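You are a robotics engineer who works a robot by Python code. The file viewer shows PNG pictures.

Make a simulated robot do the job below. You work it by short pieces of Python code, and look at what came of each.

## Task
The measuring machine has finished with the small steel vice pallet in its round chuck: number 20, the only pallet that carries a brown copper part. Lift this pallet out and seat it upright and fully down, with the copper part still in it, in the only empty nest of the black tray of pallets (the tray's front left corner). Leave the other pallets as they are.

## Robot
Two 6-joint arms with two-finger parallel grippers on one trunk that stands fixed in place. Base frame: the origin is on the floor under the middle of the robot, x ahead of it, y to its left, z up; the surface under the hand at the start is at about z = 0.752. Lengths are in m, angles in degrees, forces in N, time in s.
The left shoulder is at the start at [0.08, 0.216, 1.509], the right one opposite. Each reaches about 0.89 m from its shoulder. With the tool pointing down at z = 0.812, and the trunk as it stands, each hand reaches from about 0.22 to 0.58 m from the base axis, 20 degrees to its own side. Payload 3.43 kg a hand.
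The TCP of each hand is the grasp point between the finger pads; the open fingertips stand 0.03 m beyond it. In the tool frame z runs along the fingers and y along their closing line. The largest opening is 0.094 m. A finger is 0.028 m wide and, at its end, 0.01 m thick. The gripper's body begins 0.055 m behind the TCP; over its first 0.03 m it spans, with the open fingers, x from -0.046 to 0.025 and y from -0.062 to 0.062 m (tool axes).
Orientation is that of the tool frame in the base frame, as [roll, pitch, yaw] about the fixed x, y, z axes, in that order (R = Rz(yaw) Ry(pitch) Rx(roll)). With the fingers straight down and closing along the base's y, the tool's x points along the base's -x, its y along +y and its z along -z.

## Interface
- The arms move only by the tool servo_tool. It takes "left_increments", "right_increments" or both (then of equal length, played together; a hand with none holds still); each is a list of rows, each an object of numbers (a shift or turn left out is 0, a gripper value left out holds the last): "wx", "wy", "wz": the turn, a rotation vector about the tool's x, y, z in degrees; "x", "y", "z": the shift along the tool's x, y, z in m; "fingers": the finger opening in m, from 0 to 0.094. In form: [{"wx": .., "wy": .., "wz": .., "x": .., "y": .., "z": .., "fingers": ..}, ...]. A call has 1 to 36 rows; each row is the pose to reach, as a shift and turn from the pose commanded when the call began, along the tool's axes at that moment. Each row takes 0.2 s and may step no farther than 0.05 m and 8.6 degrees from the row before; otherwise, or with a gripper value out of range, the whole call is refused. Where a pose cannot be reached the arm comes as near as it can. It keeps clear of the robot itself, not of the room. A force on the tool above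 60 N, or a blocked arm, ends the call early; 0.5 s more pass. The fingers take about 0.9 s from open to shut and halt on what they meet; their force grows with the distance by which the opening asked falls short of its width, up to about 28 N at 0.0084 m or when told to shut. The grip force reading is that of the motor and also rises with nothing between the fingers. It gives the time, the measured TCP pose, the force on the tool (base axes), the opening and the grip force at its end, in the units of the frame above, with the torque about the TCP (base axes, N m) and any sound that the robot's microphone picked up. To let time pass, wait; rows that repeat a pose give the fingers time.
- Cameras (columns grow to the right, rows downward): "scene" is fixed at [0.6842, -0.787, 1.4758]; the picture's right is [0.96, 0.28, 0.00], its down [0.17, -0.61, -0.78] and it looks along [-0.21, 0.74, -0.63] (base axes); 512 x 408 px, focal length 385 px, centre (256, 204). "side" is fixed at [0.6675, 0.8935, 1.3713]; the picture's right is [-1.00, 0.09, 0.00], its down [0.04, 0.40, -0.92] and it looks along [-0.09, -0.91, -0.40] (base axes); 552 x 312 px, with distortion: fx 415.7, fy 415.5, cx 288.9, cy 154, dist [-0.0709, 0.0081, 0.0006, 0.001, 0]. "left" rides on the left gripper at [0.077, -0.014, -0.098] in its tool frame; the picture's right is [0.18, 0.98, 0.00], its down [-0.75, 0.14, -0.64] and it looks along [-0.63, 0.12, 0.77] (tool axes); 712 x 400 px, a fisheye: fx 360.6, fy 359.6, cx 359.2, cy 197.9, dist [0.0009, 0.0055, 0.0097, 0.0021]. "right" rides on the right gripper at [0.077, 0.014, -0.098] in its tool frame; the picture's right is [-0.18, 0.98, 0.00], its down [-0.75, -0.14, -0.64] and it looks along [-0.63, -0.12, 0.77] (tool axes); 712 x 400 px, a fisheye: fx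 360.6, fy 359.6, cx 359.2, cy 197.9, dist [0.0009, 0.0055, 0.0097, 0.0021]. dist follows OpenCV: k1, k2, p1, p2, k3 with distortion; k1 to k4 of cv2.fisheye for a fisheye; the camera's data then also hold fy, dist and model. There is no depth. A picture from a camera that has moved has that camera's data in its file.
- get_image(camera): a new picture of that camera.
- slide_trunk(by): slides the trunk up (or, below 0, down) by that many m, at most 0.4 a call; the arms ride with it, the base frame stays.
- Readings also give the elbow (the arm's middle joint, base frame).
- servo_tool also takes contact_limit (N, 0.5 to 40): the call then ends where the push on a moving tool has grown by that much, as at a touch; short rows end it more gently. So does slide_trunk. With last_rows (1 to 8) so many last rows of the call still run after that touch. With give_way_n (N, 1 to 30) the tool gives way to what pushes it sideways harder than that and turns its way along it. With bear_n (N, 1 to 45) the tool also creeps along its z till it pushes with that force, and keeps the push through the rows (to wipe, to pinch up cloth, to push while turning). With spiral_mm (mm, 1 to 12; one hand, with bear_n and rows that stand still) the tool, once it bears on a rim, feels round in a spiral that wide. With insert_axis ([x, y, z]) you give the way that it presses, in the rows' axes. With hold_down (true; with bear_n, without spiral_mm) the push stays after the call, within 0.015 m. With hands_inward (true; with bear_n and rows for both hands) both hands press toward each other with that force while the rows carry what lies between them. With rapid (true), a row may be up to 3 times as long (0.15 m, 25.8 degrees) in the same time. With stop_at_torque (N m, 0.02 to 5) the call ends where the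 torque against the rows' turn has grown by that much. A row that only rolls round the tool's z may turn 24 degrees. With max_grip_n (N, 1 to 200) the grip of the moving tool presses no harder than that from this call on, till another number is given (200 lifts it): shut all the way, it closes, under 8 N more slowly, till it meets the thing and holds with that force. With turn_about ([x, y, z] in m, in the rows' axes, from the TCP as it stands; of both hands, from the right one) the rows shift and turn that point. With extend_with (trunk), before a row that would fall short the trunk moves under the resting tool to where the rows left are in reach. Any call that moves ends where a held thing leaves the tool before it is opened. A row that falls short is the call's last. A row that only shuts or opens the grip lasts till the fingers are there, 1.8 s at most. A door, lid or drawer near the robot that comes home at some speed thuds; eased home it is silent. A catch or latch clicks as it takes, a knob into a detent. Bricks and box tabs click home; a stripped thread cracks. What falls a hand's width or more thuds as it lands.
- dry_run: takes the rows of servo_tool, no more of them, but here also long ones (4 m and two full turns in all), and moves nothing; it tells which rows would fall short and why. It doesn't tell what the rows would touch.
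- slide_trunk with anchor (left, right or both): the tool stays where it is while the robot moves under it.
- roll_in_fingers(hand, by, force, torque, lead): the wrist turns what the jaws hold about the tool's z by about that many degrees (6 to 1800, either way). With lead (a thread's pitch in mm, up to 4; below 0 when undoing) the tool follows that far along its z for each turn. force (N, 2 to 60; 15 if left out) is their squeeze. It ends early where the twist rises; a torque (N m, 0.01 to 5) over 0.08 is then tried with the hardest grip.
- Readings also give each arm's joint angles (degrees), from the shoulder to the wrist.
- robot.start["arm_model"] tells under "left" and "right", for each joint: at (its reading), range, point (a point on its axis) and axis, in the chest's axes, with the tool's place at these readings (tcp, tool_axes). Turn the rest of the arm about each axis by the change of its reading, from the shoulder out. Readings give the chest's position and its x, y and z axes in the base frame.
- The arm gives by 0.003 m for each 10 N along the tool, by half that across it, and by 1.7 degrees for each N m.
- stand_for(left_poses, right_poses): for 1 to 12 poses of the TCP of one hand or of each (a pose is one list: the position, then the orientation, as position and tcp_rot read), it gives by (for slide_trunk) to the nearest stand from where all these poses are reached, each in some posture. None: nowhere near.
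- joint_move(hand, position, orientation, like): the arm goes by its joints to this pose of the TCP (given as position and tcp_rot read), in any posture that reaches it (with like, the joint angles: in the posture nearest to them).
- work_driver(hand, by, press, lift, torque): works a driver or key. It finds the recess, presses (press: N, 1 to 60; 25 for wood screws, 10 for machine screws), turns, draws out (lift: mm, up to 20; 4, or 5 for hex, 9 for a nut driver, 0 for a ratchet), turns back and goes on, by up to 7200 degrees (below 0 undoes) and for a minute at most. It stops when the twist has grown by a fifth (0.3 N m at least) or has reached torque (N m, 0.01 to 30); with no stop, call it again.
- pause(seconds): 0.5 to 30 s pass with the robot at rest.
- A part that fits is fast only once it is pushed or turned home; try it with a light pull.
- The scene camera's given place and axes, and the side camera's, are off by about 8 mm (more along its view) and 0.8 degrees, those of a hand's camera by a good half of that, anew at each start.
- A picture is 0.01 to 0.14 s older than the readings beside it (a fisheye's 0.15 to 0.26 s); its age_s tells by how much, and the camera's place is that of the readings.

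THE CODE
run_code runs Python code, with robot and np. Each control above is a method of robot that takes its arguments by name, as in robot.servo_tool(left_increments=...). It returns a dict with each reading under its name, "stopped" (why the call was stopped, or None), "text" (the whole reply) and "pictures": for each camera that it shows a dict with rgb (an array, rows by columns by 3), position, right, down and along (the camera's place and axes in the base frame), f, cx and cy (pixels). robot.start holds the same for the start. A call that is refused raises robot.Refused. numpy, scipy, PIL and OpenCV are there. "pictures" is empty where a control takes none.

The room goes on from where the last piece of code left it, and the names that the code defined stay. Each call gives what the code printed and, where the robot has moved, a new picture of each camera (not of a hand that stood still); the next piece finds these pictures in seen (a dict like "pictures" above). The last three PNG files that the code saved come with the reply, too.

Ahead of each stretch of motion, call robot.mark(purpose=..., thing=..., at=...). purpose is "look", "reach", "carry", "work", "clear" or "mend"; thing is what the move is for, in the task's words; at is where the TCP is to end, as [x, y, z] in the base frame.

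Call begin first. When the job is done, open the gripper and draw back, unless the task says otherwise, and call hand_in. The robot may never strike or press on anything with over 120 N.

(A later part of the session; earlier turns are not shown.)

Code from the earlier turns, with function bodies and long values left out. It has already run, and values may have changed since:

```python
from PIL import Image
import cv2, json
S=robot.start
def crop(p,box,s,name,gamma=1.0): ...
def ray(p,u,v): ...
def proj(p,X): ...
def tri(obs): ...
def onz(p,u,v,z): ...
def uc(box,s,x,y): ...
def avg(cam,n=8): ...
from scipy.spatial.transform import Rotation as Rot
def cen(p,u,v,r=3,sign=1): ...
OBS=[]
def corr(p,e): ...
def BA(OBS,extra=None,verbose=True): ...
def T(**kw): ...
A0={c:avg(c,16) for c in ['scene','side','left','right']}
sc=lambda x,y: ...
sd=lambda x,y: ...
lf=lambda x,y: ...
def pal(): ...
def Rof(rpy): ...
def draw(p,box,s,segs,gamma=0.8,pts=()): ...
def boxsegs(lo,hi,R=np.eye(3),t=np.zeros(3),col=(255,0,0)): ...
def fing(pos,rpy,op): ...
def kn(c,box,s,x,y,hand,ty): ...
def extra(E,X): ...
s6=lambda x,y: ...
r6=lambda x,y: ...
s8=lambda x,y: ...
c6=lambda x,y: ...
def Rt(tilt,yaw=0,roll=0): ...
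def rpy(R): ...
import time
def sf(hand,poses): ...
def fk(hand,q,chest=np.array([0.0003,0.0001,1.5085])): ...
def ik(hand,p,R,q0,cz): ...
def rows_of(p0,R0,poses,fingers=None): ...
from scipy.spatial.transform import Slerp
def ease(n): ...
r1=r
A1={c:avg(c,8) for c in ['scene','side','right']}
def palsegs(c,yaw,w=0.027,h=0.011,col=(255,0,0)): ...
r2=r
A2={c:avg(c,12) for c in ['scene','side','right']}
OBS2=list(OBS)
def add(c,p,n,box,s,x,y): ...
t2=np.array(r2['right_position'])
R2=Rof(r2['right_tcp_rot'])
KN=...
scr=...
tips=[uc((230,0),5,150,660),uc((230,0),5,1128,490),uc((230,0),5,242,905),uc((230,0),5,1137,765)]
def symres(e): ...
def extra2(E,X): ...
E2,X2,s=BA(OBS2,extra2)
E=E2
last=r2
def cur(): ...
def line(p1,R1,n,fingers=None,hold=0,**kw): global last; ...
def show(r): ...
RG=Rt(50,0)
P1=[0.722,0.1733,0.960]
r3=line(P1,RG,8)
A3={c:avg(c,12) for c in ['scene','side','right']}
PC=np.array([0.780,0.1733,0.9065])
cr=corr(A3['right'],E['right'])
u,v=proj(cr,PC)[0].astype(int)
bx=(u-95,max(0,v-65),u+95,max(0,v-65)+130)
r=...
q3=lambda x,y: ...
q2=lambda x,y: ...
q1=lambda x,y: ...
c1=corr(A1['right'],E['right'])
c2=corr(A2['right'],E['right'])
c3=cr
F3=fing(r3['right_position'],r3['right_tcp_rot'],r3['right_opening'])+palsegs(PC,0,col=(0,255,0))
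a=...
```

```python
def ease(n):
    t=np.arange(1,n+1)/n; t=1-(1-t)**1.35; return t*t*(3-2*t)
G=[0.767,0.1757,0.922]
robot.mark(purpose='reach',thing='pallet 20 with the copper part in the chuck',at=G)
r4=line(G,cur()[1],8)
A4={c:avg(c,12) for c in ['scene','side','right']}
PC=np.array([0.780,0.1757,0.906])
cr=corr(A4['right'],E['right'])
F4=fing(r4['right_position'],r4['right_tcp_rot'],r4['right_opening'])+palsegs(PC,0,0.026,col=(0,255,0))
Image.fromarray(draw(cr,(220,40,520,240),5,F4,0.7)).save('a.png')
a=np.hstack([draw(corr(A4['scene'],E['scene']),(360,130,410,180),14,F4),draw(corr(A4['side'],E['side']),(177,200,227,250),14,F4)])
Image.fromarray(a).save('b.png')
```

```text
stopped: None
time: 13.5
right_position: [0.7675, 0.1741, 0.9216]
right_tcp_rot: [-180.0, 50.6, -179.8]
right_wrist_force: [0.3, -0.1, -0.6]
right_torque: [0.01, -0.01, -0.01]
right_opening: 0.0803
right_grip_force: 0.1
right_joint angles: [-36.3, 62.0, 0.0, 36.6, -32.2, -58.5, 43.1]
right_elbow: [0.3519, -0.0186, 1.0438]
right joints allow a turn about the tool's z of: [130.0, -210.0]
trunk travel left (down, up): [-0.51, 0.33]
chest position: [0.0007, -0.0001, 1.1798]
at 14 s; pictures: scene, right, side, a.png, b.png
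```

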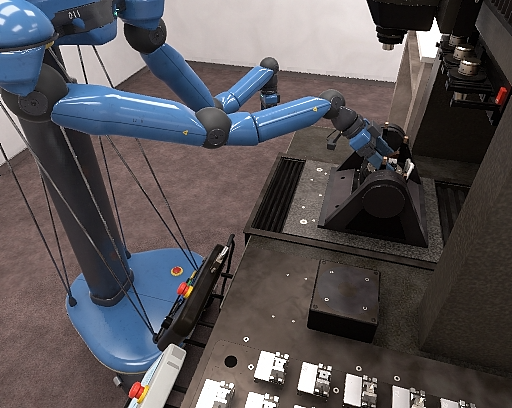

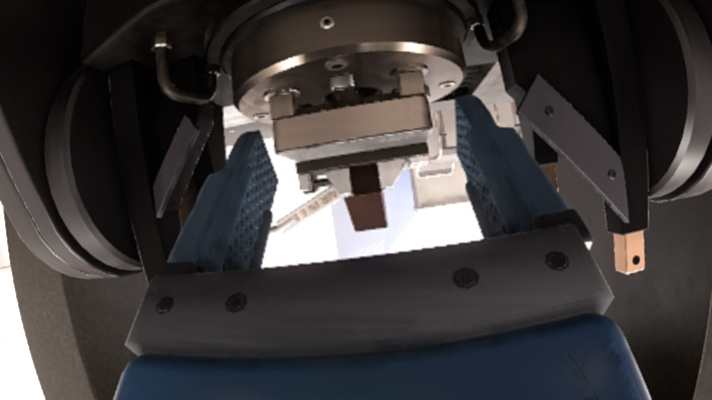

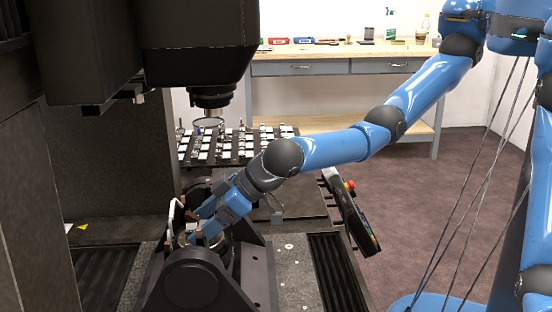

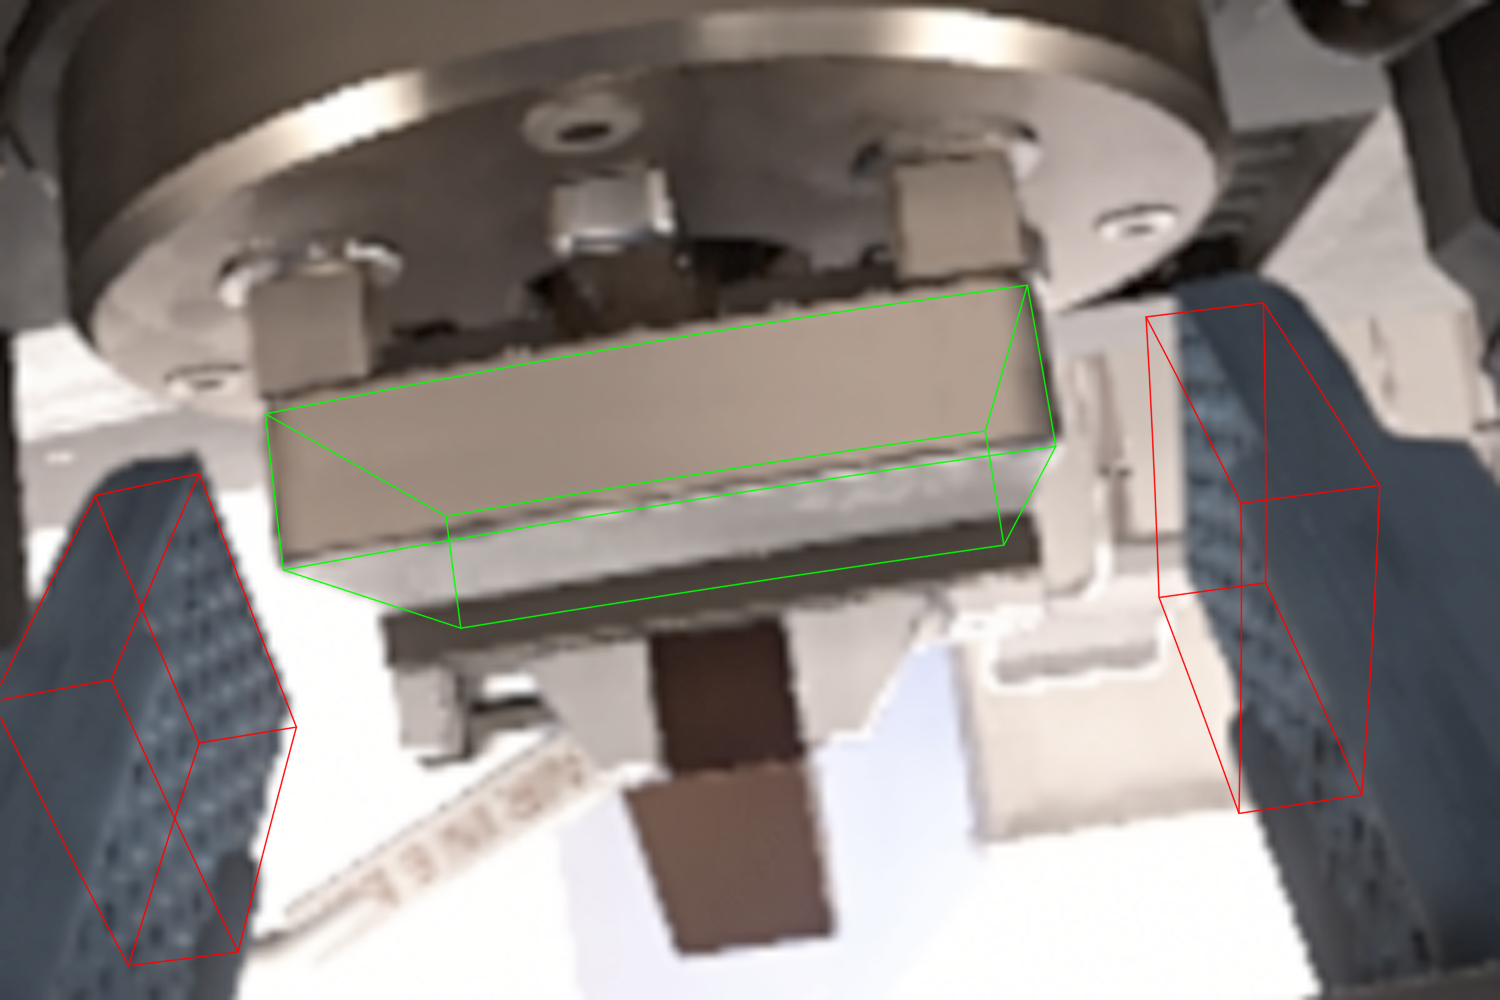

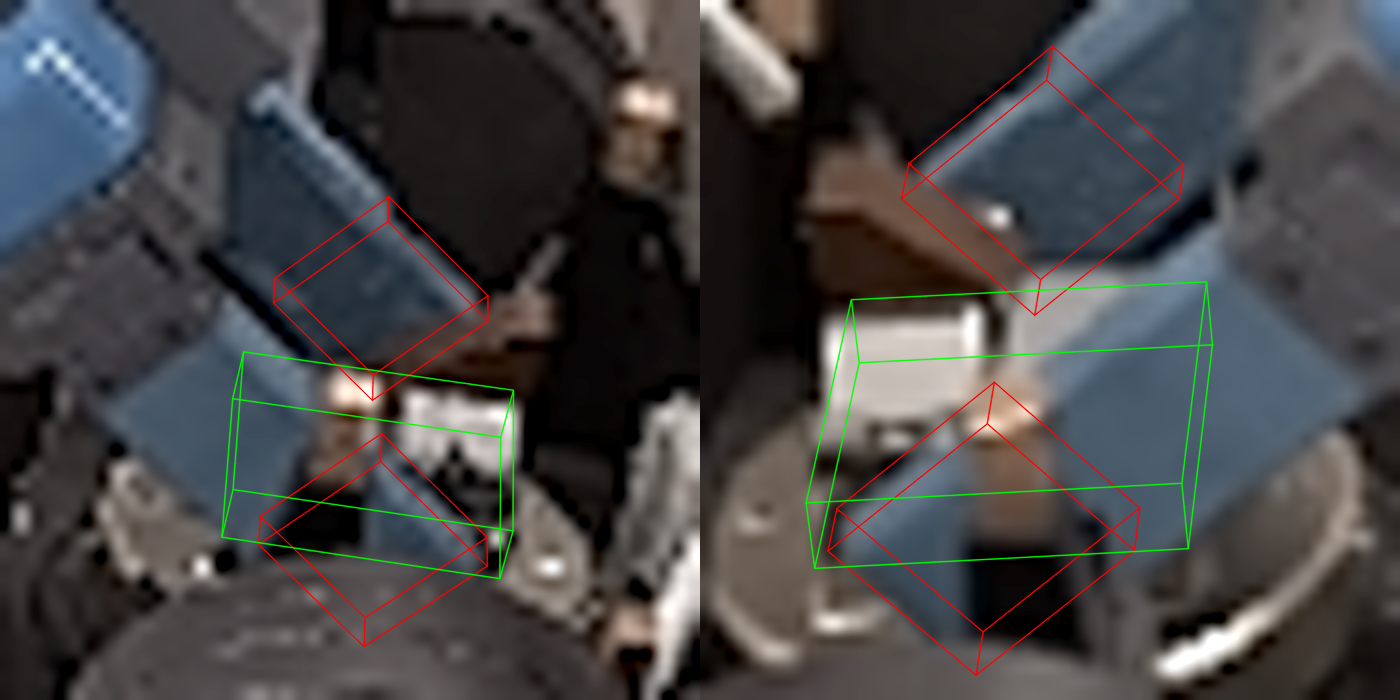

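```python
robot.mark(purpose='reach',thing='pallet 20 with the copper part in the chuck',at=G)
last=robot.servo_tool(right_increments=[{'fingers':0.0}]);show(last);r5=last
A5={c:avg(c,12) for c in ['right']}
cr=corr(A5['right'],E['right'])
Image.fromarray(draw(cr,(220,40,520,240),5,palsegs(PC,0,0.026,col=(0,255,0)),0.7)).save('a.png')
for nm,p,r in [('0',A0['right'],S),('1',A1['right'],r1),('2',A2['right'],r2),('3',A3['right'],r3),('4',A4['right'],r4),('5',A5['right'],r5)]:
    R=Rof(r['right_tcp_rot']);print(nm,(R.T@(p['position']-np.array(r['right_position']))).round(4),(R.T@p['along']).round(4),(R.T@p['right']).round(4),p['position'],p['along'])
```

```text
stopped: None
time: 15.0
right_position: [0.7675, 0.1737, 0.9216]
right_tcp_rot: [-179.9, 50.2, -179.8]
right_wrist_force: [-1.9, -2.1, 0.4]
right_mean force: [-0.24, -0.25, 0.04]
right_torque: [0.07, -0.01, 0.08]
right_opening: 0.0619
right_grip_force: 28.1
right_joint angles: [-36.3, 62.1, 0.0, 36.5, -32.2, -58.7, 43.1]
right_elbow: [0.3519, -0.0186, 1.0438]
right joints allow a turn about the tool's z of: [130.0, -210.0]
trunk travel left (down, up): [-0.51, 0.33]
chest position: [0.0009, -0.0002, 1.1798]
0 [ 0.0781  0.0129 -0.0979] [-0.6301 -0.121   0.7671] [-0.1843  0.9829  0.0036] [ 0.435  -0.3657  1.1752] [ 0.6314 -0.1197 -0.7662]
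1 [ 0.0781  0.0127 -0.0993] [-0.631  -0.1179  0.7668] [-1.842e-01  9.829e-01 -2.000e-04] [0.5084 0.1842 1.033 ] [ 0.9943 -0.1054 -0.0146]
2 [ 0.0778  0.0118 -0.0979] [-0.6326 -0.1184  0.7653] [-1.849e-01  9.828e-01 -9.000e-04] [0.5097 0.1826 1.0335] [ 0.9944 -0.1041 -0.0141]
3 [ 0.0785  0.0124 -0.0973] [-0.6296 -0.1179  0.7679] [-0.1828  0.9831  0.001 ] [0.5962 0.186  0.9616] [ 0.9934 -0.1148 -0.001 ]
4 [ 0.0779  0.0134 -0.0983] [-0.6283 -0.1184  0.769 ] [-1.839e-01  9.829e-01  9.000e-04] [0.6421 0.1871 0.9238] [ 0.9934 -0.1149 -0.0026]
5 [ 0.0761  0.0146 -0.0984] [-0.634  -0.1177  0.7643] [-1.832e-01  9.831e-01 -5.000e-04] [0.6431 0.188  0.9261] [ 0.9933 -0.1156 -0.002 ]
at 15 s; pictures: scene, right, side, a.png
```

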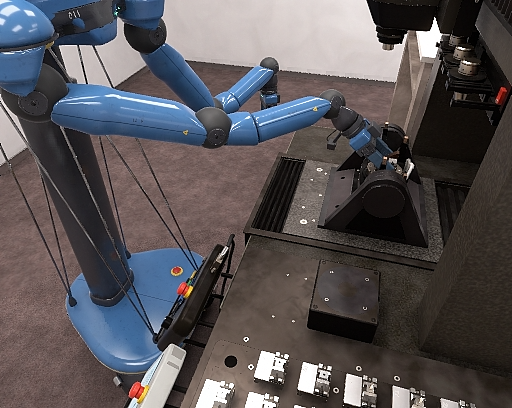

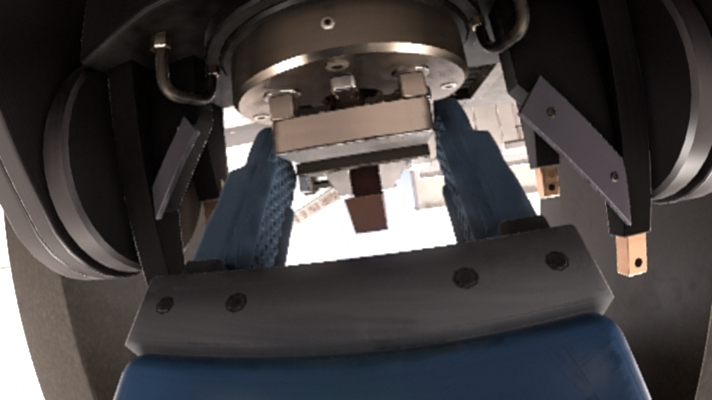

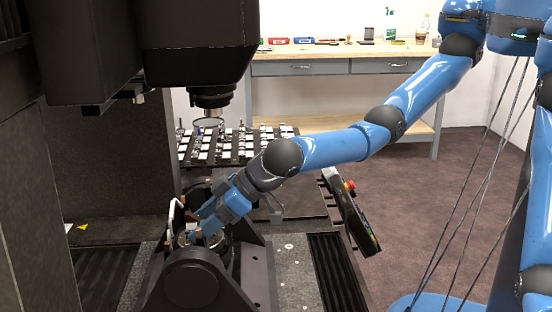

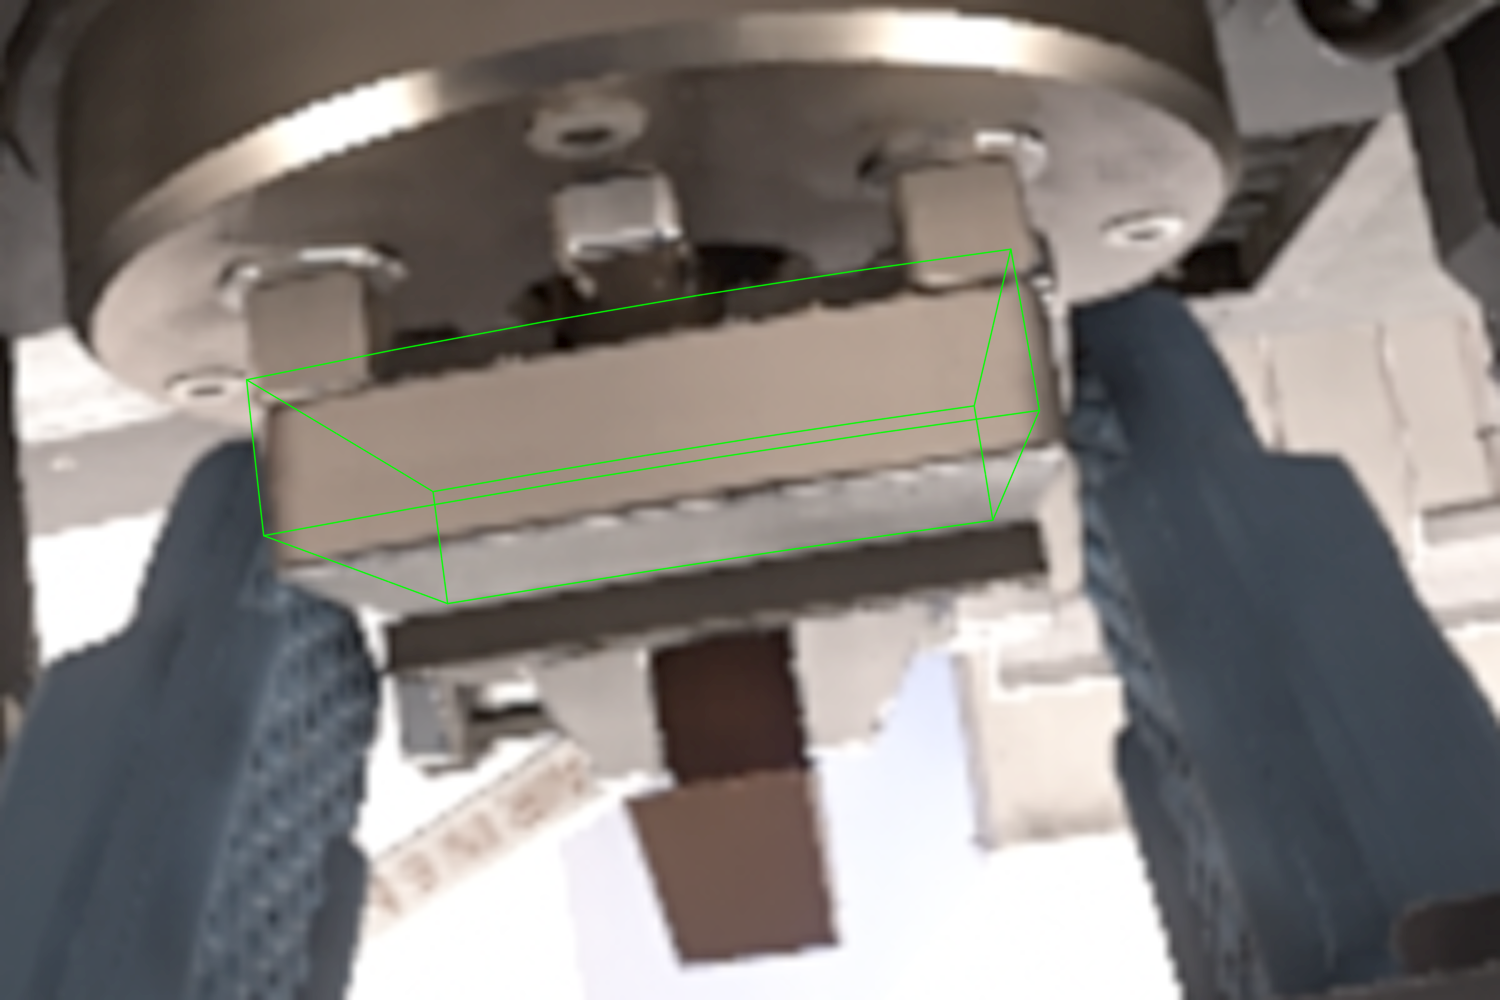

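```python
A5={c:avg(c,16) for c in ['scene','side','right']}
cr=corr(A5['right'],E['right'])
Image.fromarray(draw(cr,(235,70,495,240),6,[],0.6)[::-1,::-1]).save('a.png')
a=np.hstack([draw(corr(A5['scene'],E['scene']),(360,130,410,180),14,[]),draw(corr(A5['side'],E['side']),(177,200,227,250),14,[])])
Image.fromarray(a).save('b.png')
a=np.hstack([draw(A0['right'],(295,80,370,150),10,[],0.6),draw(A0['right'],(208,25,283,95),10,[],0.6)])
b=np.hstack([draw(A0['scene'],(245,342,295,392),15,[],0.6),draw(A0['scene'],(290,355,340,405),15,[],0.6)])
Image.fromarray(np.vstack([a,b])).save('c.png')
```

```text
at 15 s; pictures: a.png, b.png, c.png
```

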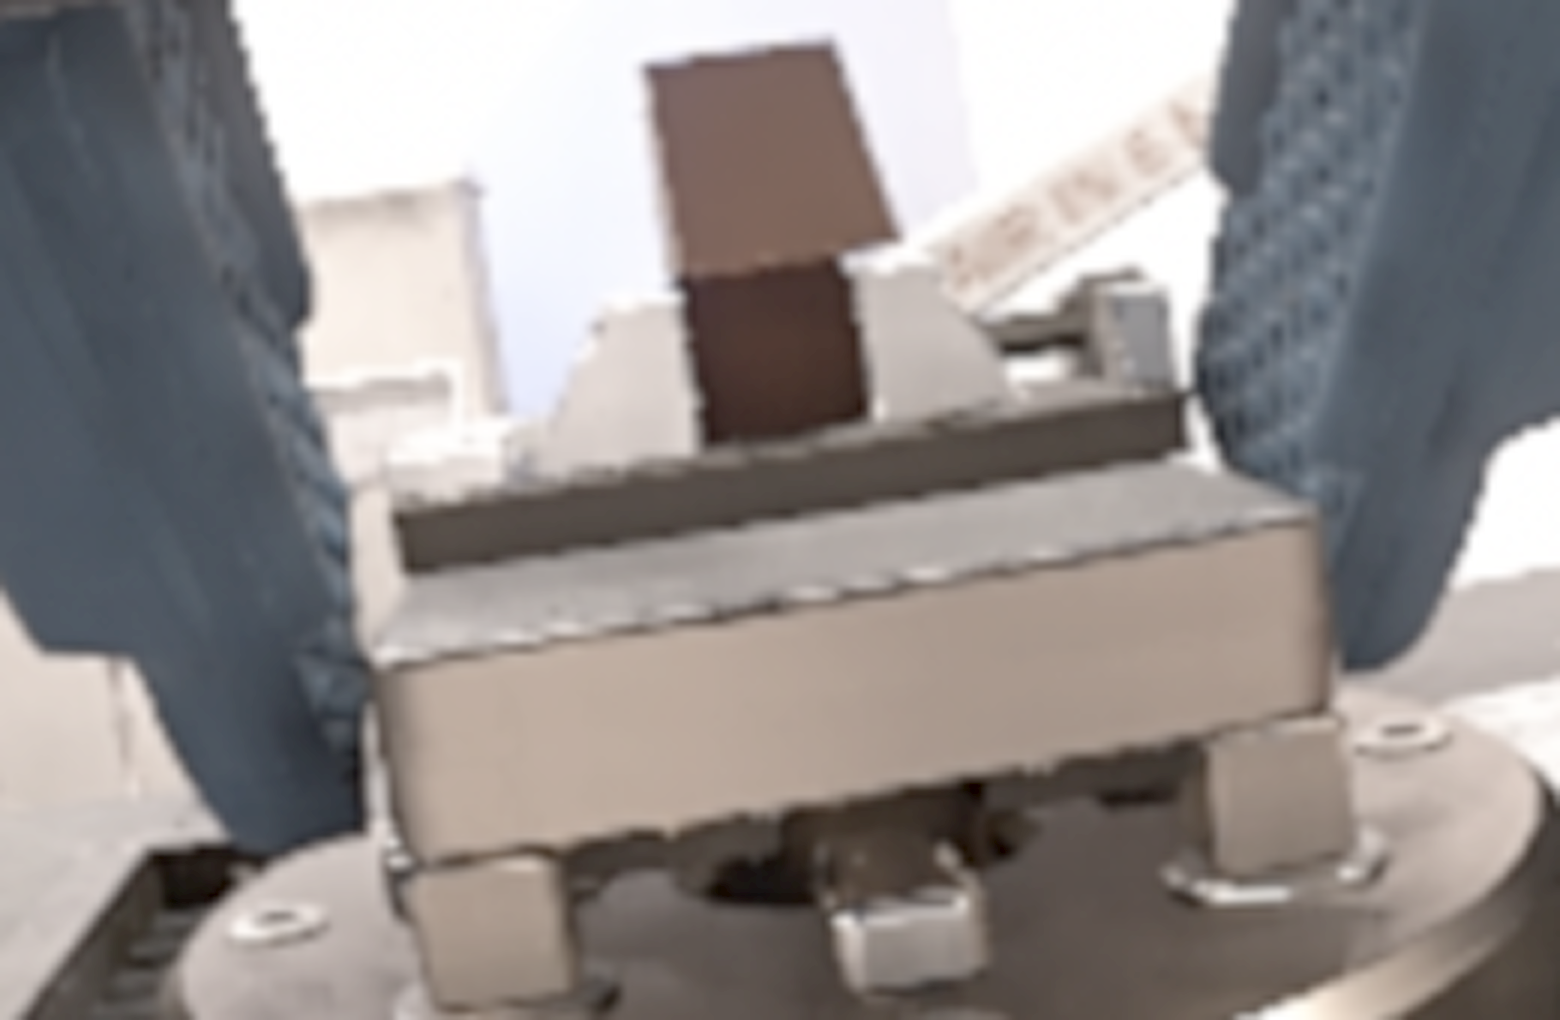

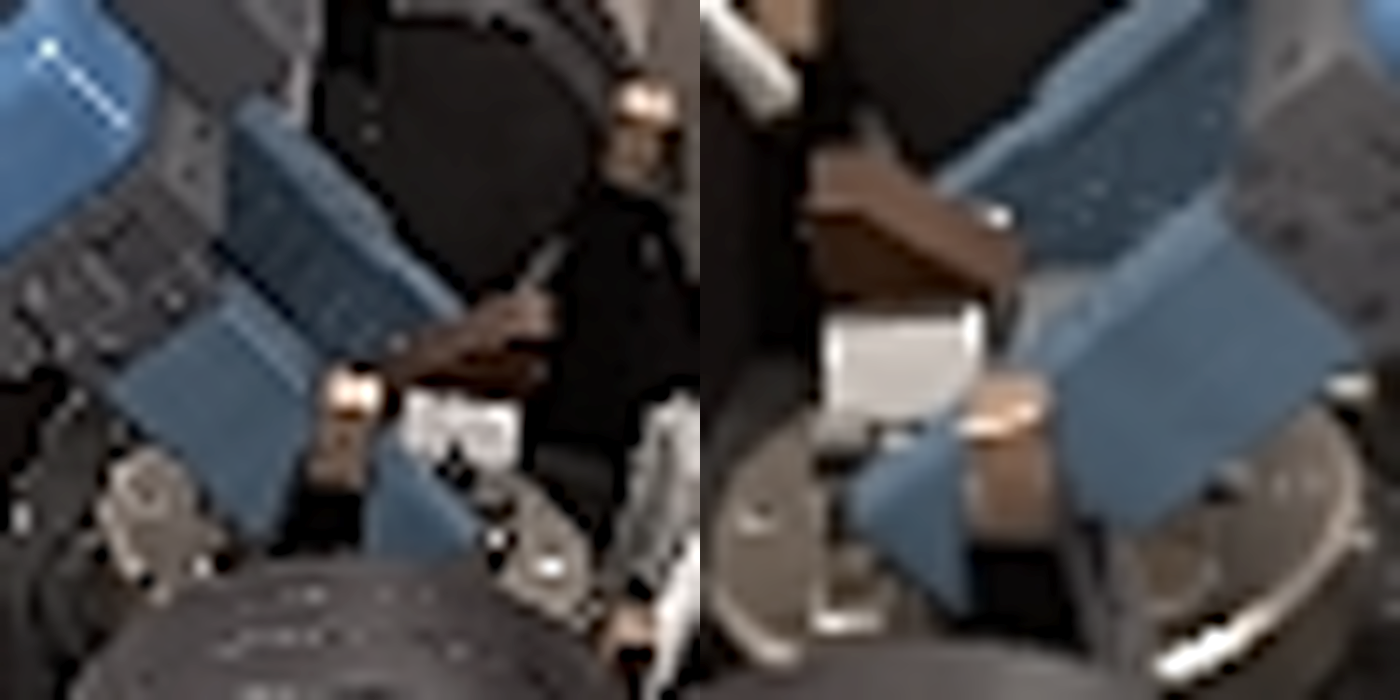

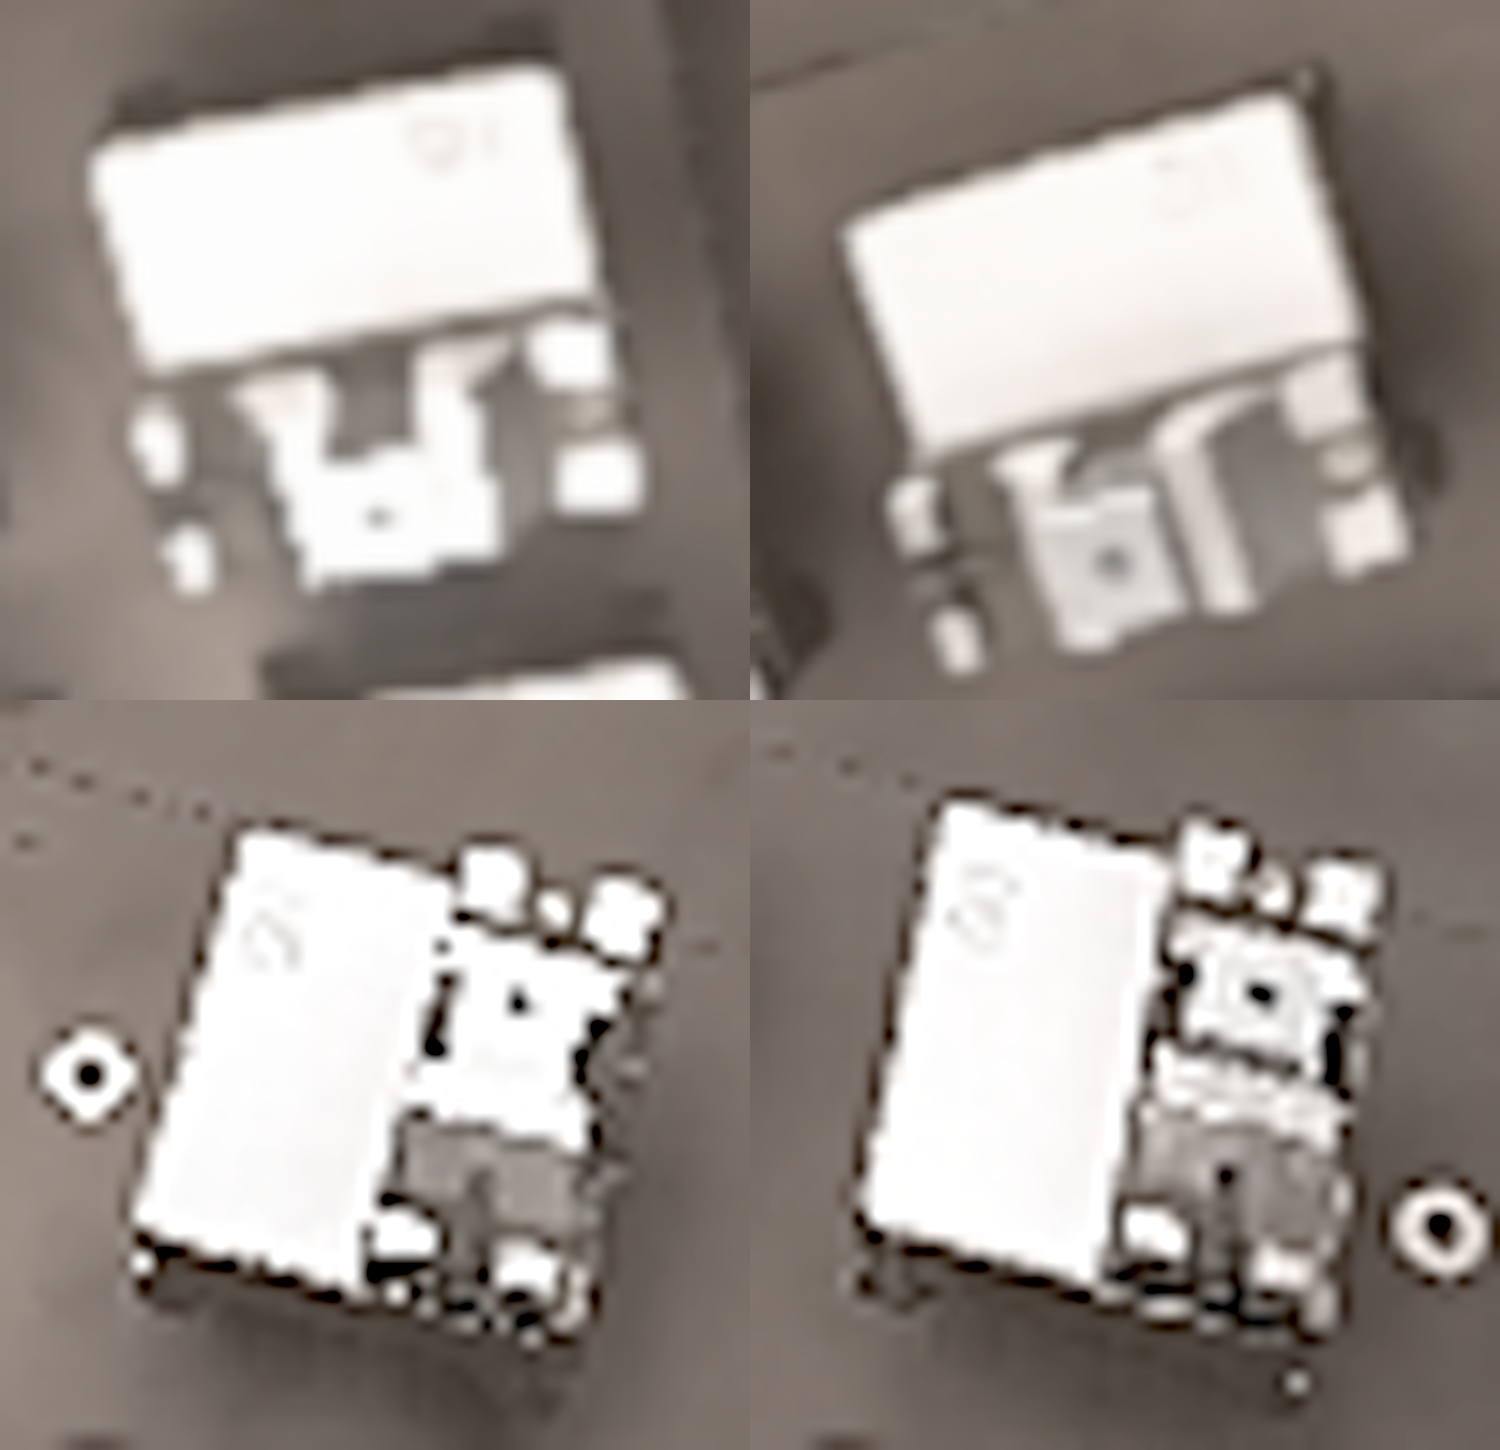

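```python
RC=Rt(50.4,0.15)   # best estimate of the commanded orientation
def rel(ds,fingers=None,Rs=None,**kw):
    global last
    ps=[(np.array(d,float),RC if Rs is None else Rs[i]) for i,d in enumerate(ds)]
    last=robot.servo_tool(right_increments=rows_of(np.zeros(3),RC,ps,fingers),**kw);show(last);return last
robot.mark(purpose='mend',thing='pallet 20: grip it above the lugs of the chuck',at=[0.767,0.175,0.9255])
rel([[0,0,0],[0,0,0.0035]],fingers=[0.068,0.068])
r6=rel([[0,0,0]],fingers=[0.0])
A6={c:avg(c,12) for c in ['right']}
cr=corr(A6['right'],E['right'])
Image.fromarray(draw(cr,(220,40,520,240),5,[],0.7)).save('a.png')
```

```text
stopped: None
time: 16.1
right_position: [0.7678, 0.1747, 0.925]
right_tcp_rot: [-179.9, 50.2, -179.8]
right_wrist_force: [0.4, -0.8, 1.1]
right_torque: [-0.03, -0.04, -0.01]
right_opening: 0.0679
right_grip_force: 0.1
right_joint angles: [-36.4, 62.3, 0.0, 36.7, -32.0, -59.1, 42.8]
right_elbow: [0.3516, -0.0174, 1.0446]
right joints allow a turn about the tool's z of: [130.0, -210.0]
trunk travel left (down, up): [-0.51, 0.33]
chest position: [0.0007, -0.0002, 1.1798]
stopped: None
time: 17.2
right_position: [0.7677, 0.1736, 0.9245]
right_tcp_rot: [-180.0, 50.1, -179.9]
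right_wrist_force: [-0.1, -0.9, 0.4]
right_mean force: [-0.28, -0.54, 0.06]
right_torque: [0.03, 0.03, 0.01]
right_opening: 0.0547
right_grip_force: 27.8
right_joint angles: [-36.3, 62.1, 0.0, 37.1, -31.9, -59.3, 42.7]
right_elbow: [0.352, -0.0166, 1.0428]
right joints allow a turn about the tool's z of: [130.0, -210.0]
trunk travel left (down, up): [-0.51, 0.33]
chest position: [0.0006, -0.0003, 1.1798]
at 17 s; pictures: scene, right, side, a.png
```

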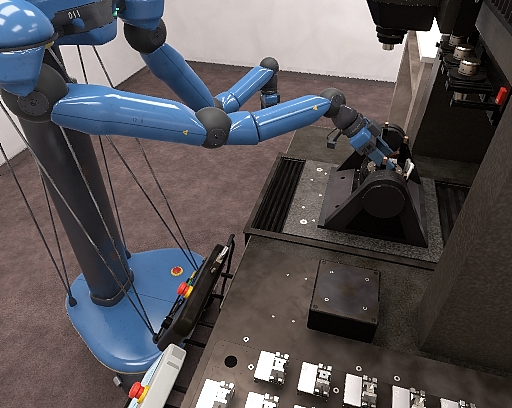

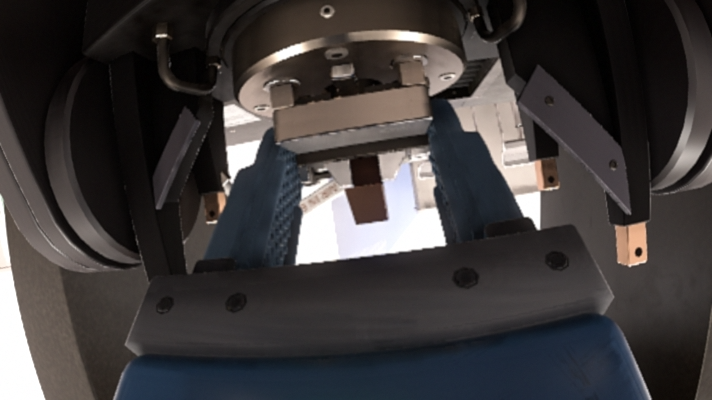

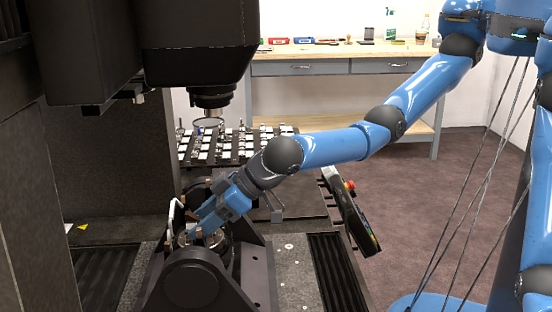

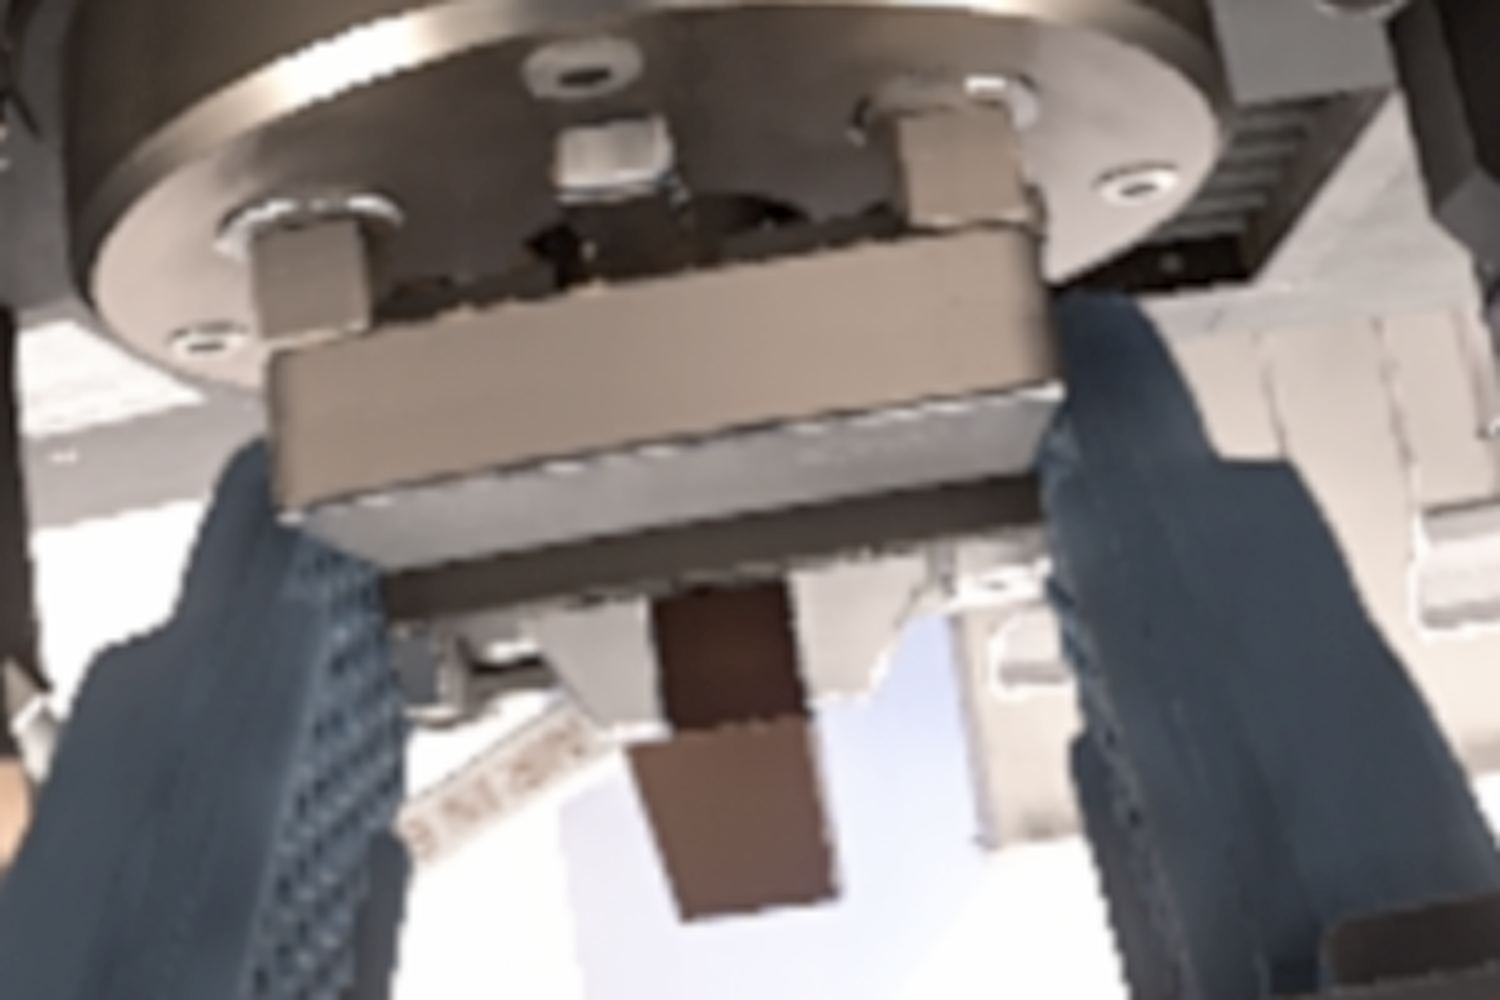

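```python
robot.mark(purpose='carry',thing='pallet 20 with the copper part, out of the chuck',at=[0.7675,0.174,0.975])
r7=rel([[0,0,0.05*s] for s in (0.05,0.15,0.25,0.35,0.45,0.55,0.65,0.75,0.85,0.94,0.99,1.0)],contact_limit=14)
A7={c:avg(c,12) for c in ['right','side','scene']}
cr=corr(A7['right'],E['right'])
Image.fromarray(draw(cr,(220,0,520,240),5,[],0.7)).save('a.png')
a=np.hstack([draw(corr(A7['scene'],E['scene']),(355,110,425,180),10,[]),draw(corr(A7['side'],E['side']),(167,180,237,250),10,[])])
Image.fromarray(a).save('b.png')
```

```text
stopped: stopped in row 10 (right hand): the held thing left the tool; the commanded pose is now the measured one
time: 19.6
right_position: [0.7659, 0.1746, 0.9692]
right_tcp_rot: [-179.9, 50.1, -179.6]
right_wrist_force: [0.5, 0.0, -0.2]
right_torque: [-0.02, 0.0, 0.03]
right_opening: 0.0111
right_grip_force: 0.0
right_joint angles: [-36.3, 63.8, 0.0, 41.7, -30.1, -64.8, 38.9]
right_elbow: [0.3577, -0.0119, 1.0511]
right joints allow a turn about the tool's z of: [130.0, -210.0]
trunk travel left (down, up): [-0.511, 0.329]
chest position: [0.0007, -0.0002, 1.1798]
stopped in row 10 (right hand): the held thing left the tool; the commanded pose is now the measured one
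at 20 s; pictures: scene, right, side, a.png, b.png
```

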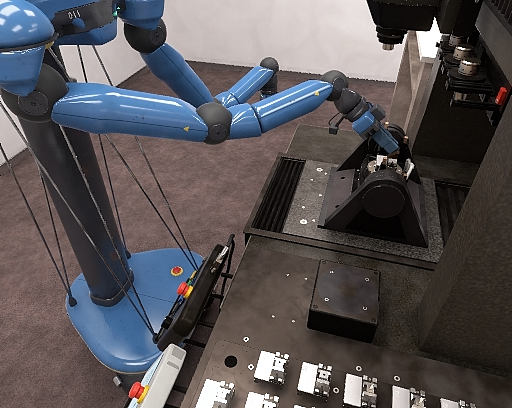

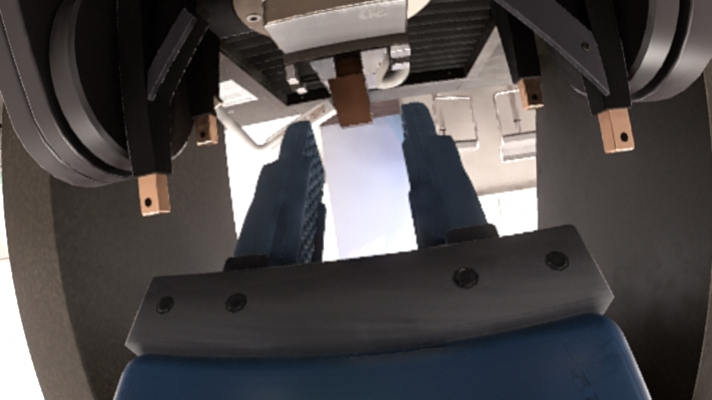

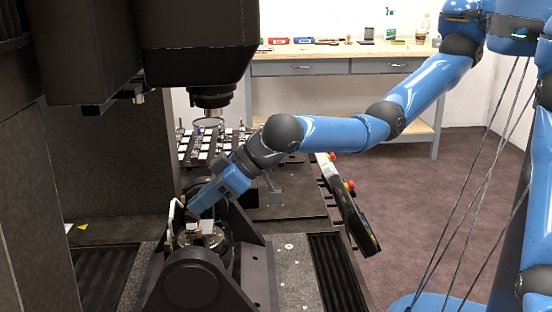

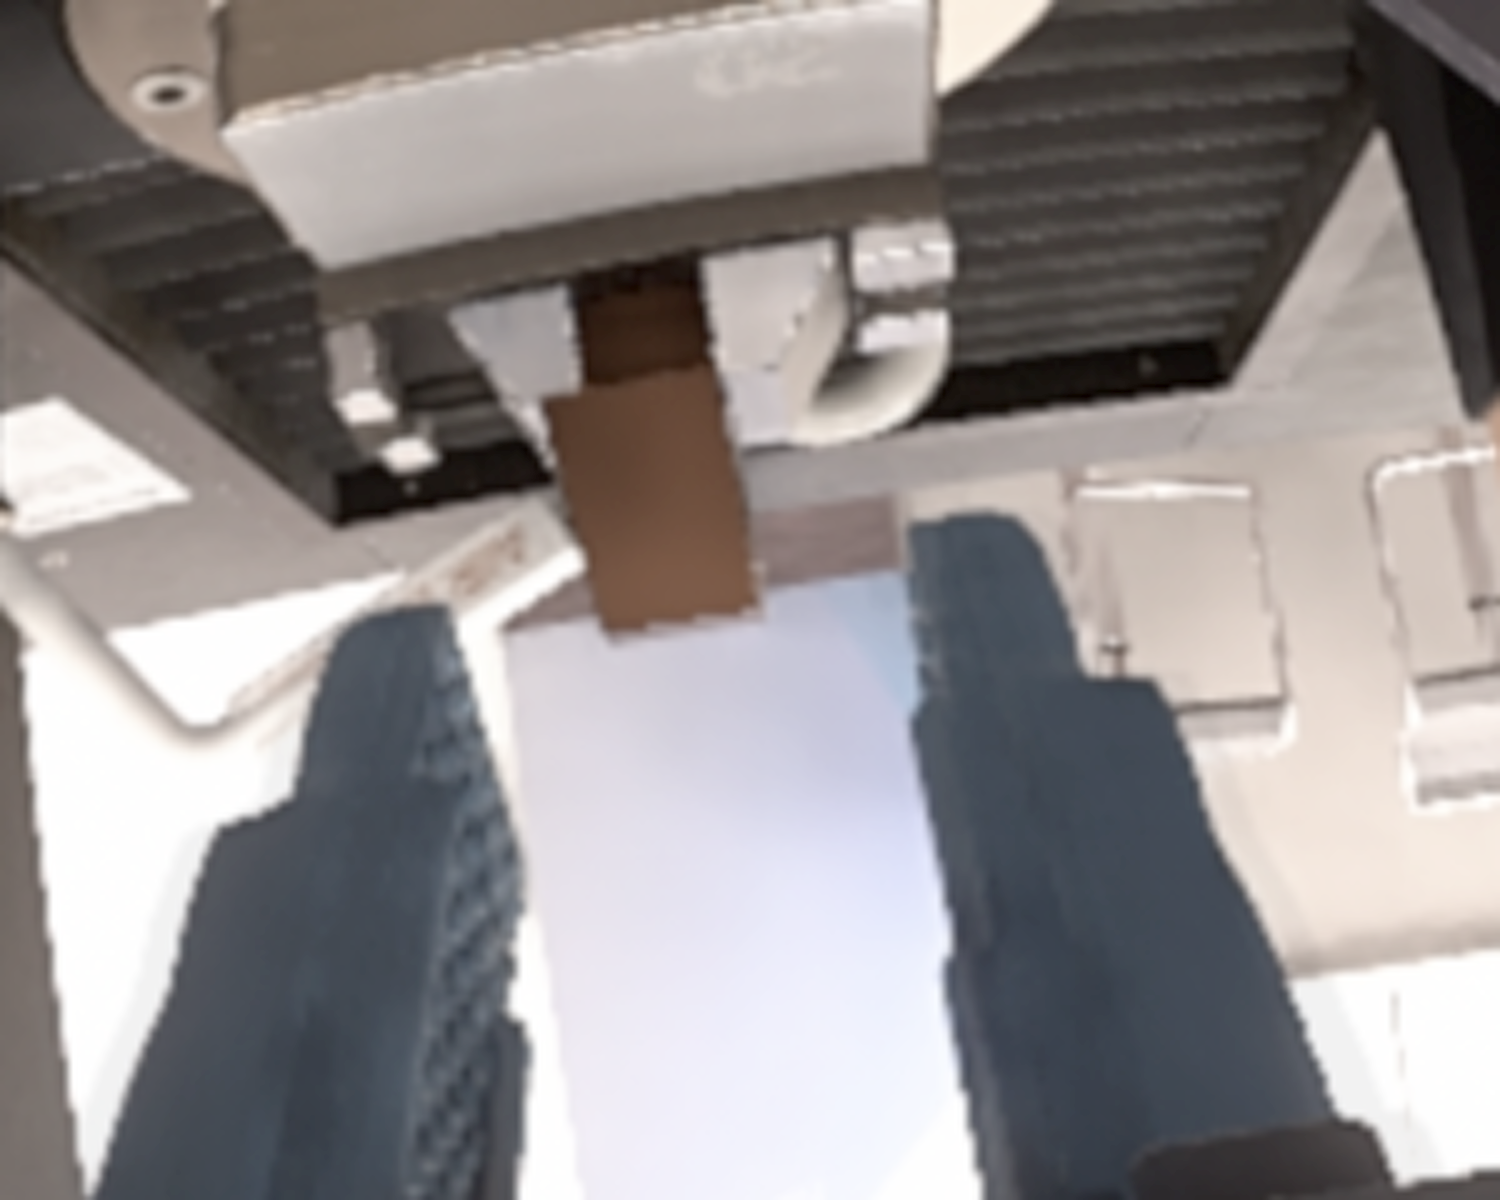

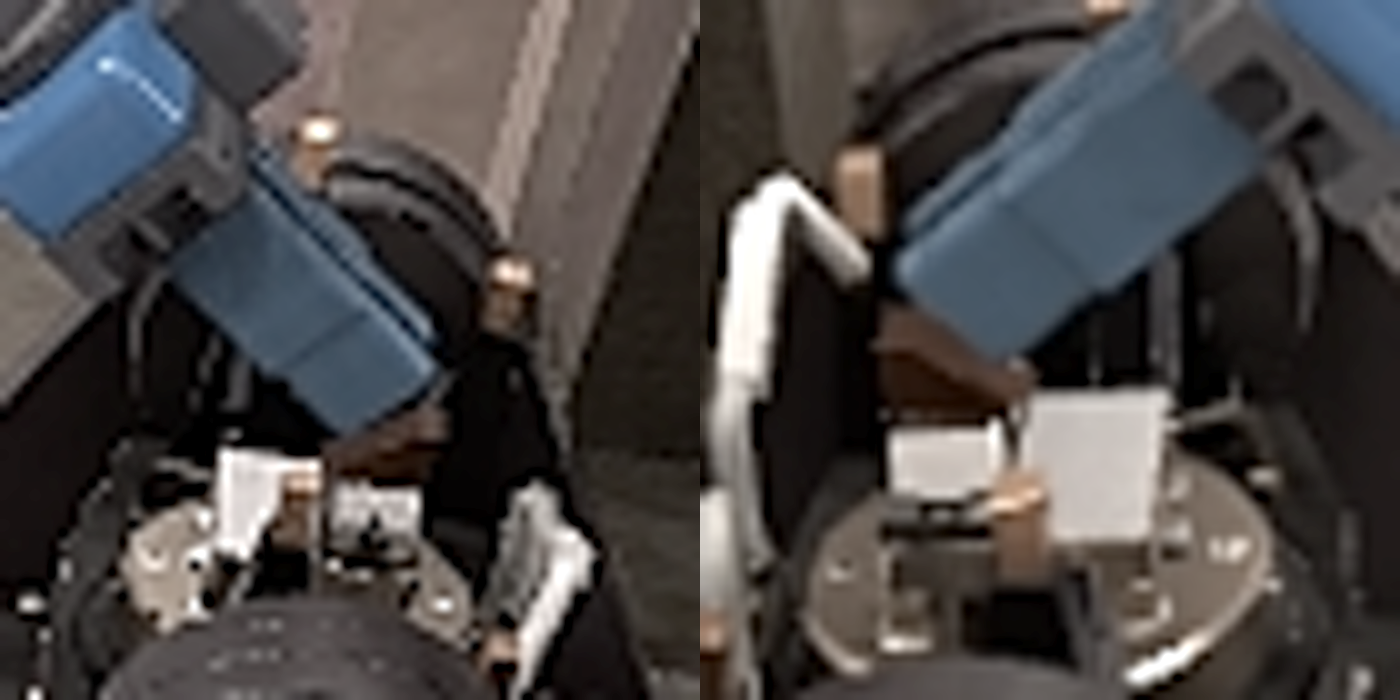

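```python
A7={c:avg(c,16) for c in ['right','side','scene']}
a=np.vstack([np.hstack([draw(A['scene'],(362,143,412,180),15,[],0.9),draw(A['side'],(175,207,225,252),15,[],0.9)[60:615]]) for A in (A0,A7)])
Image.fromarray(a).save('a.png')
cr=corr(A7['right'],E['right'])
Image.fromarray(draw(cr,(220,0,460,140),6,palsegs(PC,0,0.0265,col=(0,255,0)),0.8)).save('b.png')
q7=lambda x,y:uc((220,0),5,x,y)
for n,a,z in [('F-y',(222,128),.906),('F+y',(930,0),.906),('B-y',(325,270),.906),('B+y',(925,160),.906),('screw',(168,92),.886)]: print(n,onz(cr,*q7(*a),z))
c6_=corr(A6['right'],E['right']);q6=lambda x,y:uc((220,40),5,x,y)
for n,a,z in [('F-y',(280,515),.906),('F+y',(1063,387),.906),('B-y',(385,570),.906),('B+y',(1038,473),.906),('screw',(209,342),.886),('screw',(1137,185),.886)]: print(n,onz(c6_,*q6(*a),z))
print(r7['text'])
```

```text
F-y [0.7559 0.1491 0.906 ]
F+y [0.7571 0.2022 0.906 ]
B-y [0.7852 0.1482 0.906 ]
B+y [0.7848 0.2021 0.906 ]
screw [0.7802 0.1361 0.886 ]
F-y [0.7557 0.1491 0.906 ]
F+y [0.7557 0.2027 0.906 ]
B-y [0.788  0.1474 0.906 ]
B+y [0.7912 0.2039 0.906 ]
screw [0.7767 0.1377 0.886 ]
screw [0.777  0.2144 0.886 ]
time: 19.6
left_position: [0.3207, 0.6699, 0.7461]
left_tcp_rot: [-179.9, -0.1, -149.9]
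left_wrist_force: [0.6, -0.2, -0.7]
left_torque: [-0.01, 0.04, -0.01]
left_opening: 0.0939
left_grip_force: 0.0
left_joint angles: [62.1, 28.1, 0.0, 82.1, 0.1, -110.3, -31.9]
left_elbow: [0.1772, 0.3984, 0.8775]
right_position: [0.7659, 0.1746, 0.9692]
right_tcp_rot: [-179.9, 50.1, -179.6]
right_wrist_force: [0.5, 0.0, -0.2]
right_torque: [-0.02, 0.0, 0.03]
right_opening: 0.0111
right_grip_force: 0.0
right_joint angles: [-36.3, 63.8, 0.0, 41.7, -30.1, -64.8, 38.9]
right_elbow: [0.3577, -0.0119, 1.0511]
right joints allow a turn about the tool's z of: [130.0, -210.0]
trunk travel left (down, up): [-0.511, 0.329]
chest position: [0.0007, -0.0002, 1.1798]
chest axes: [[1.0, 0.0, -0.0001], [0.0, 1.0, -0.0002], [0.0001, 0.0002, 1.0]]
stopped in row 10 (right hand): the held thing left the tool; the commanded pose is now the measured one
at 20 s; pictures: a.png, b.png
```

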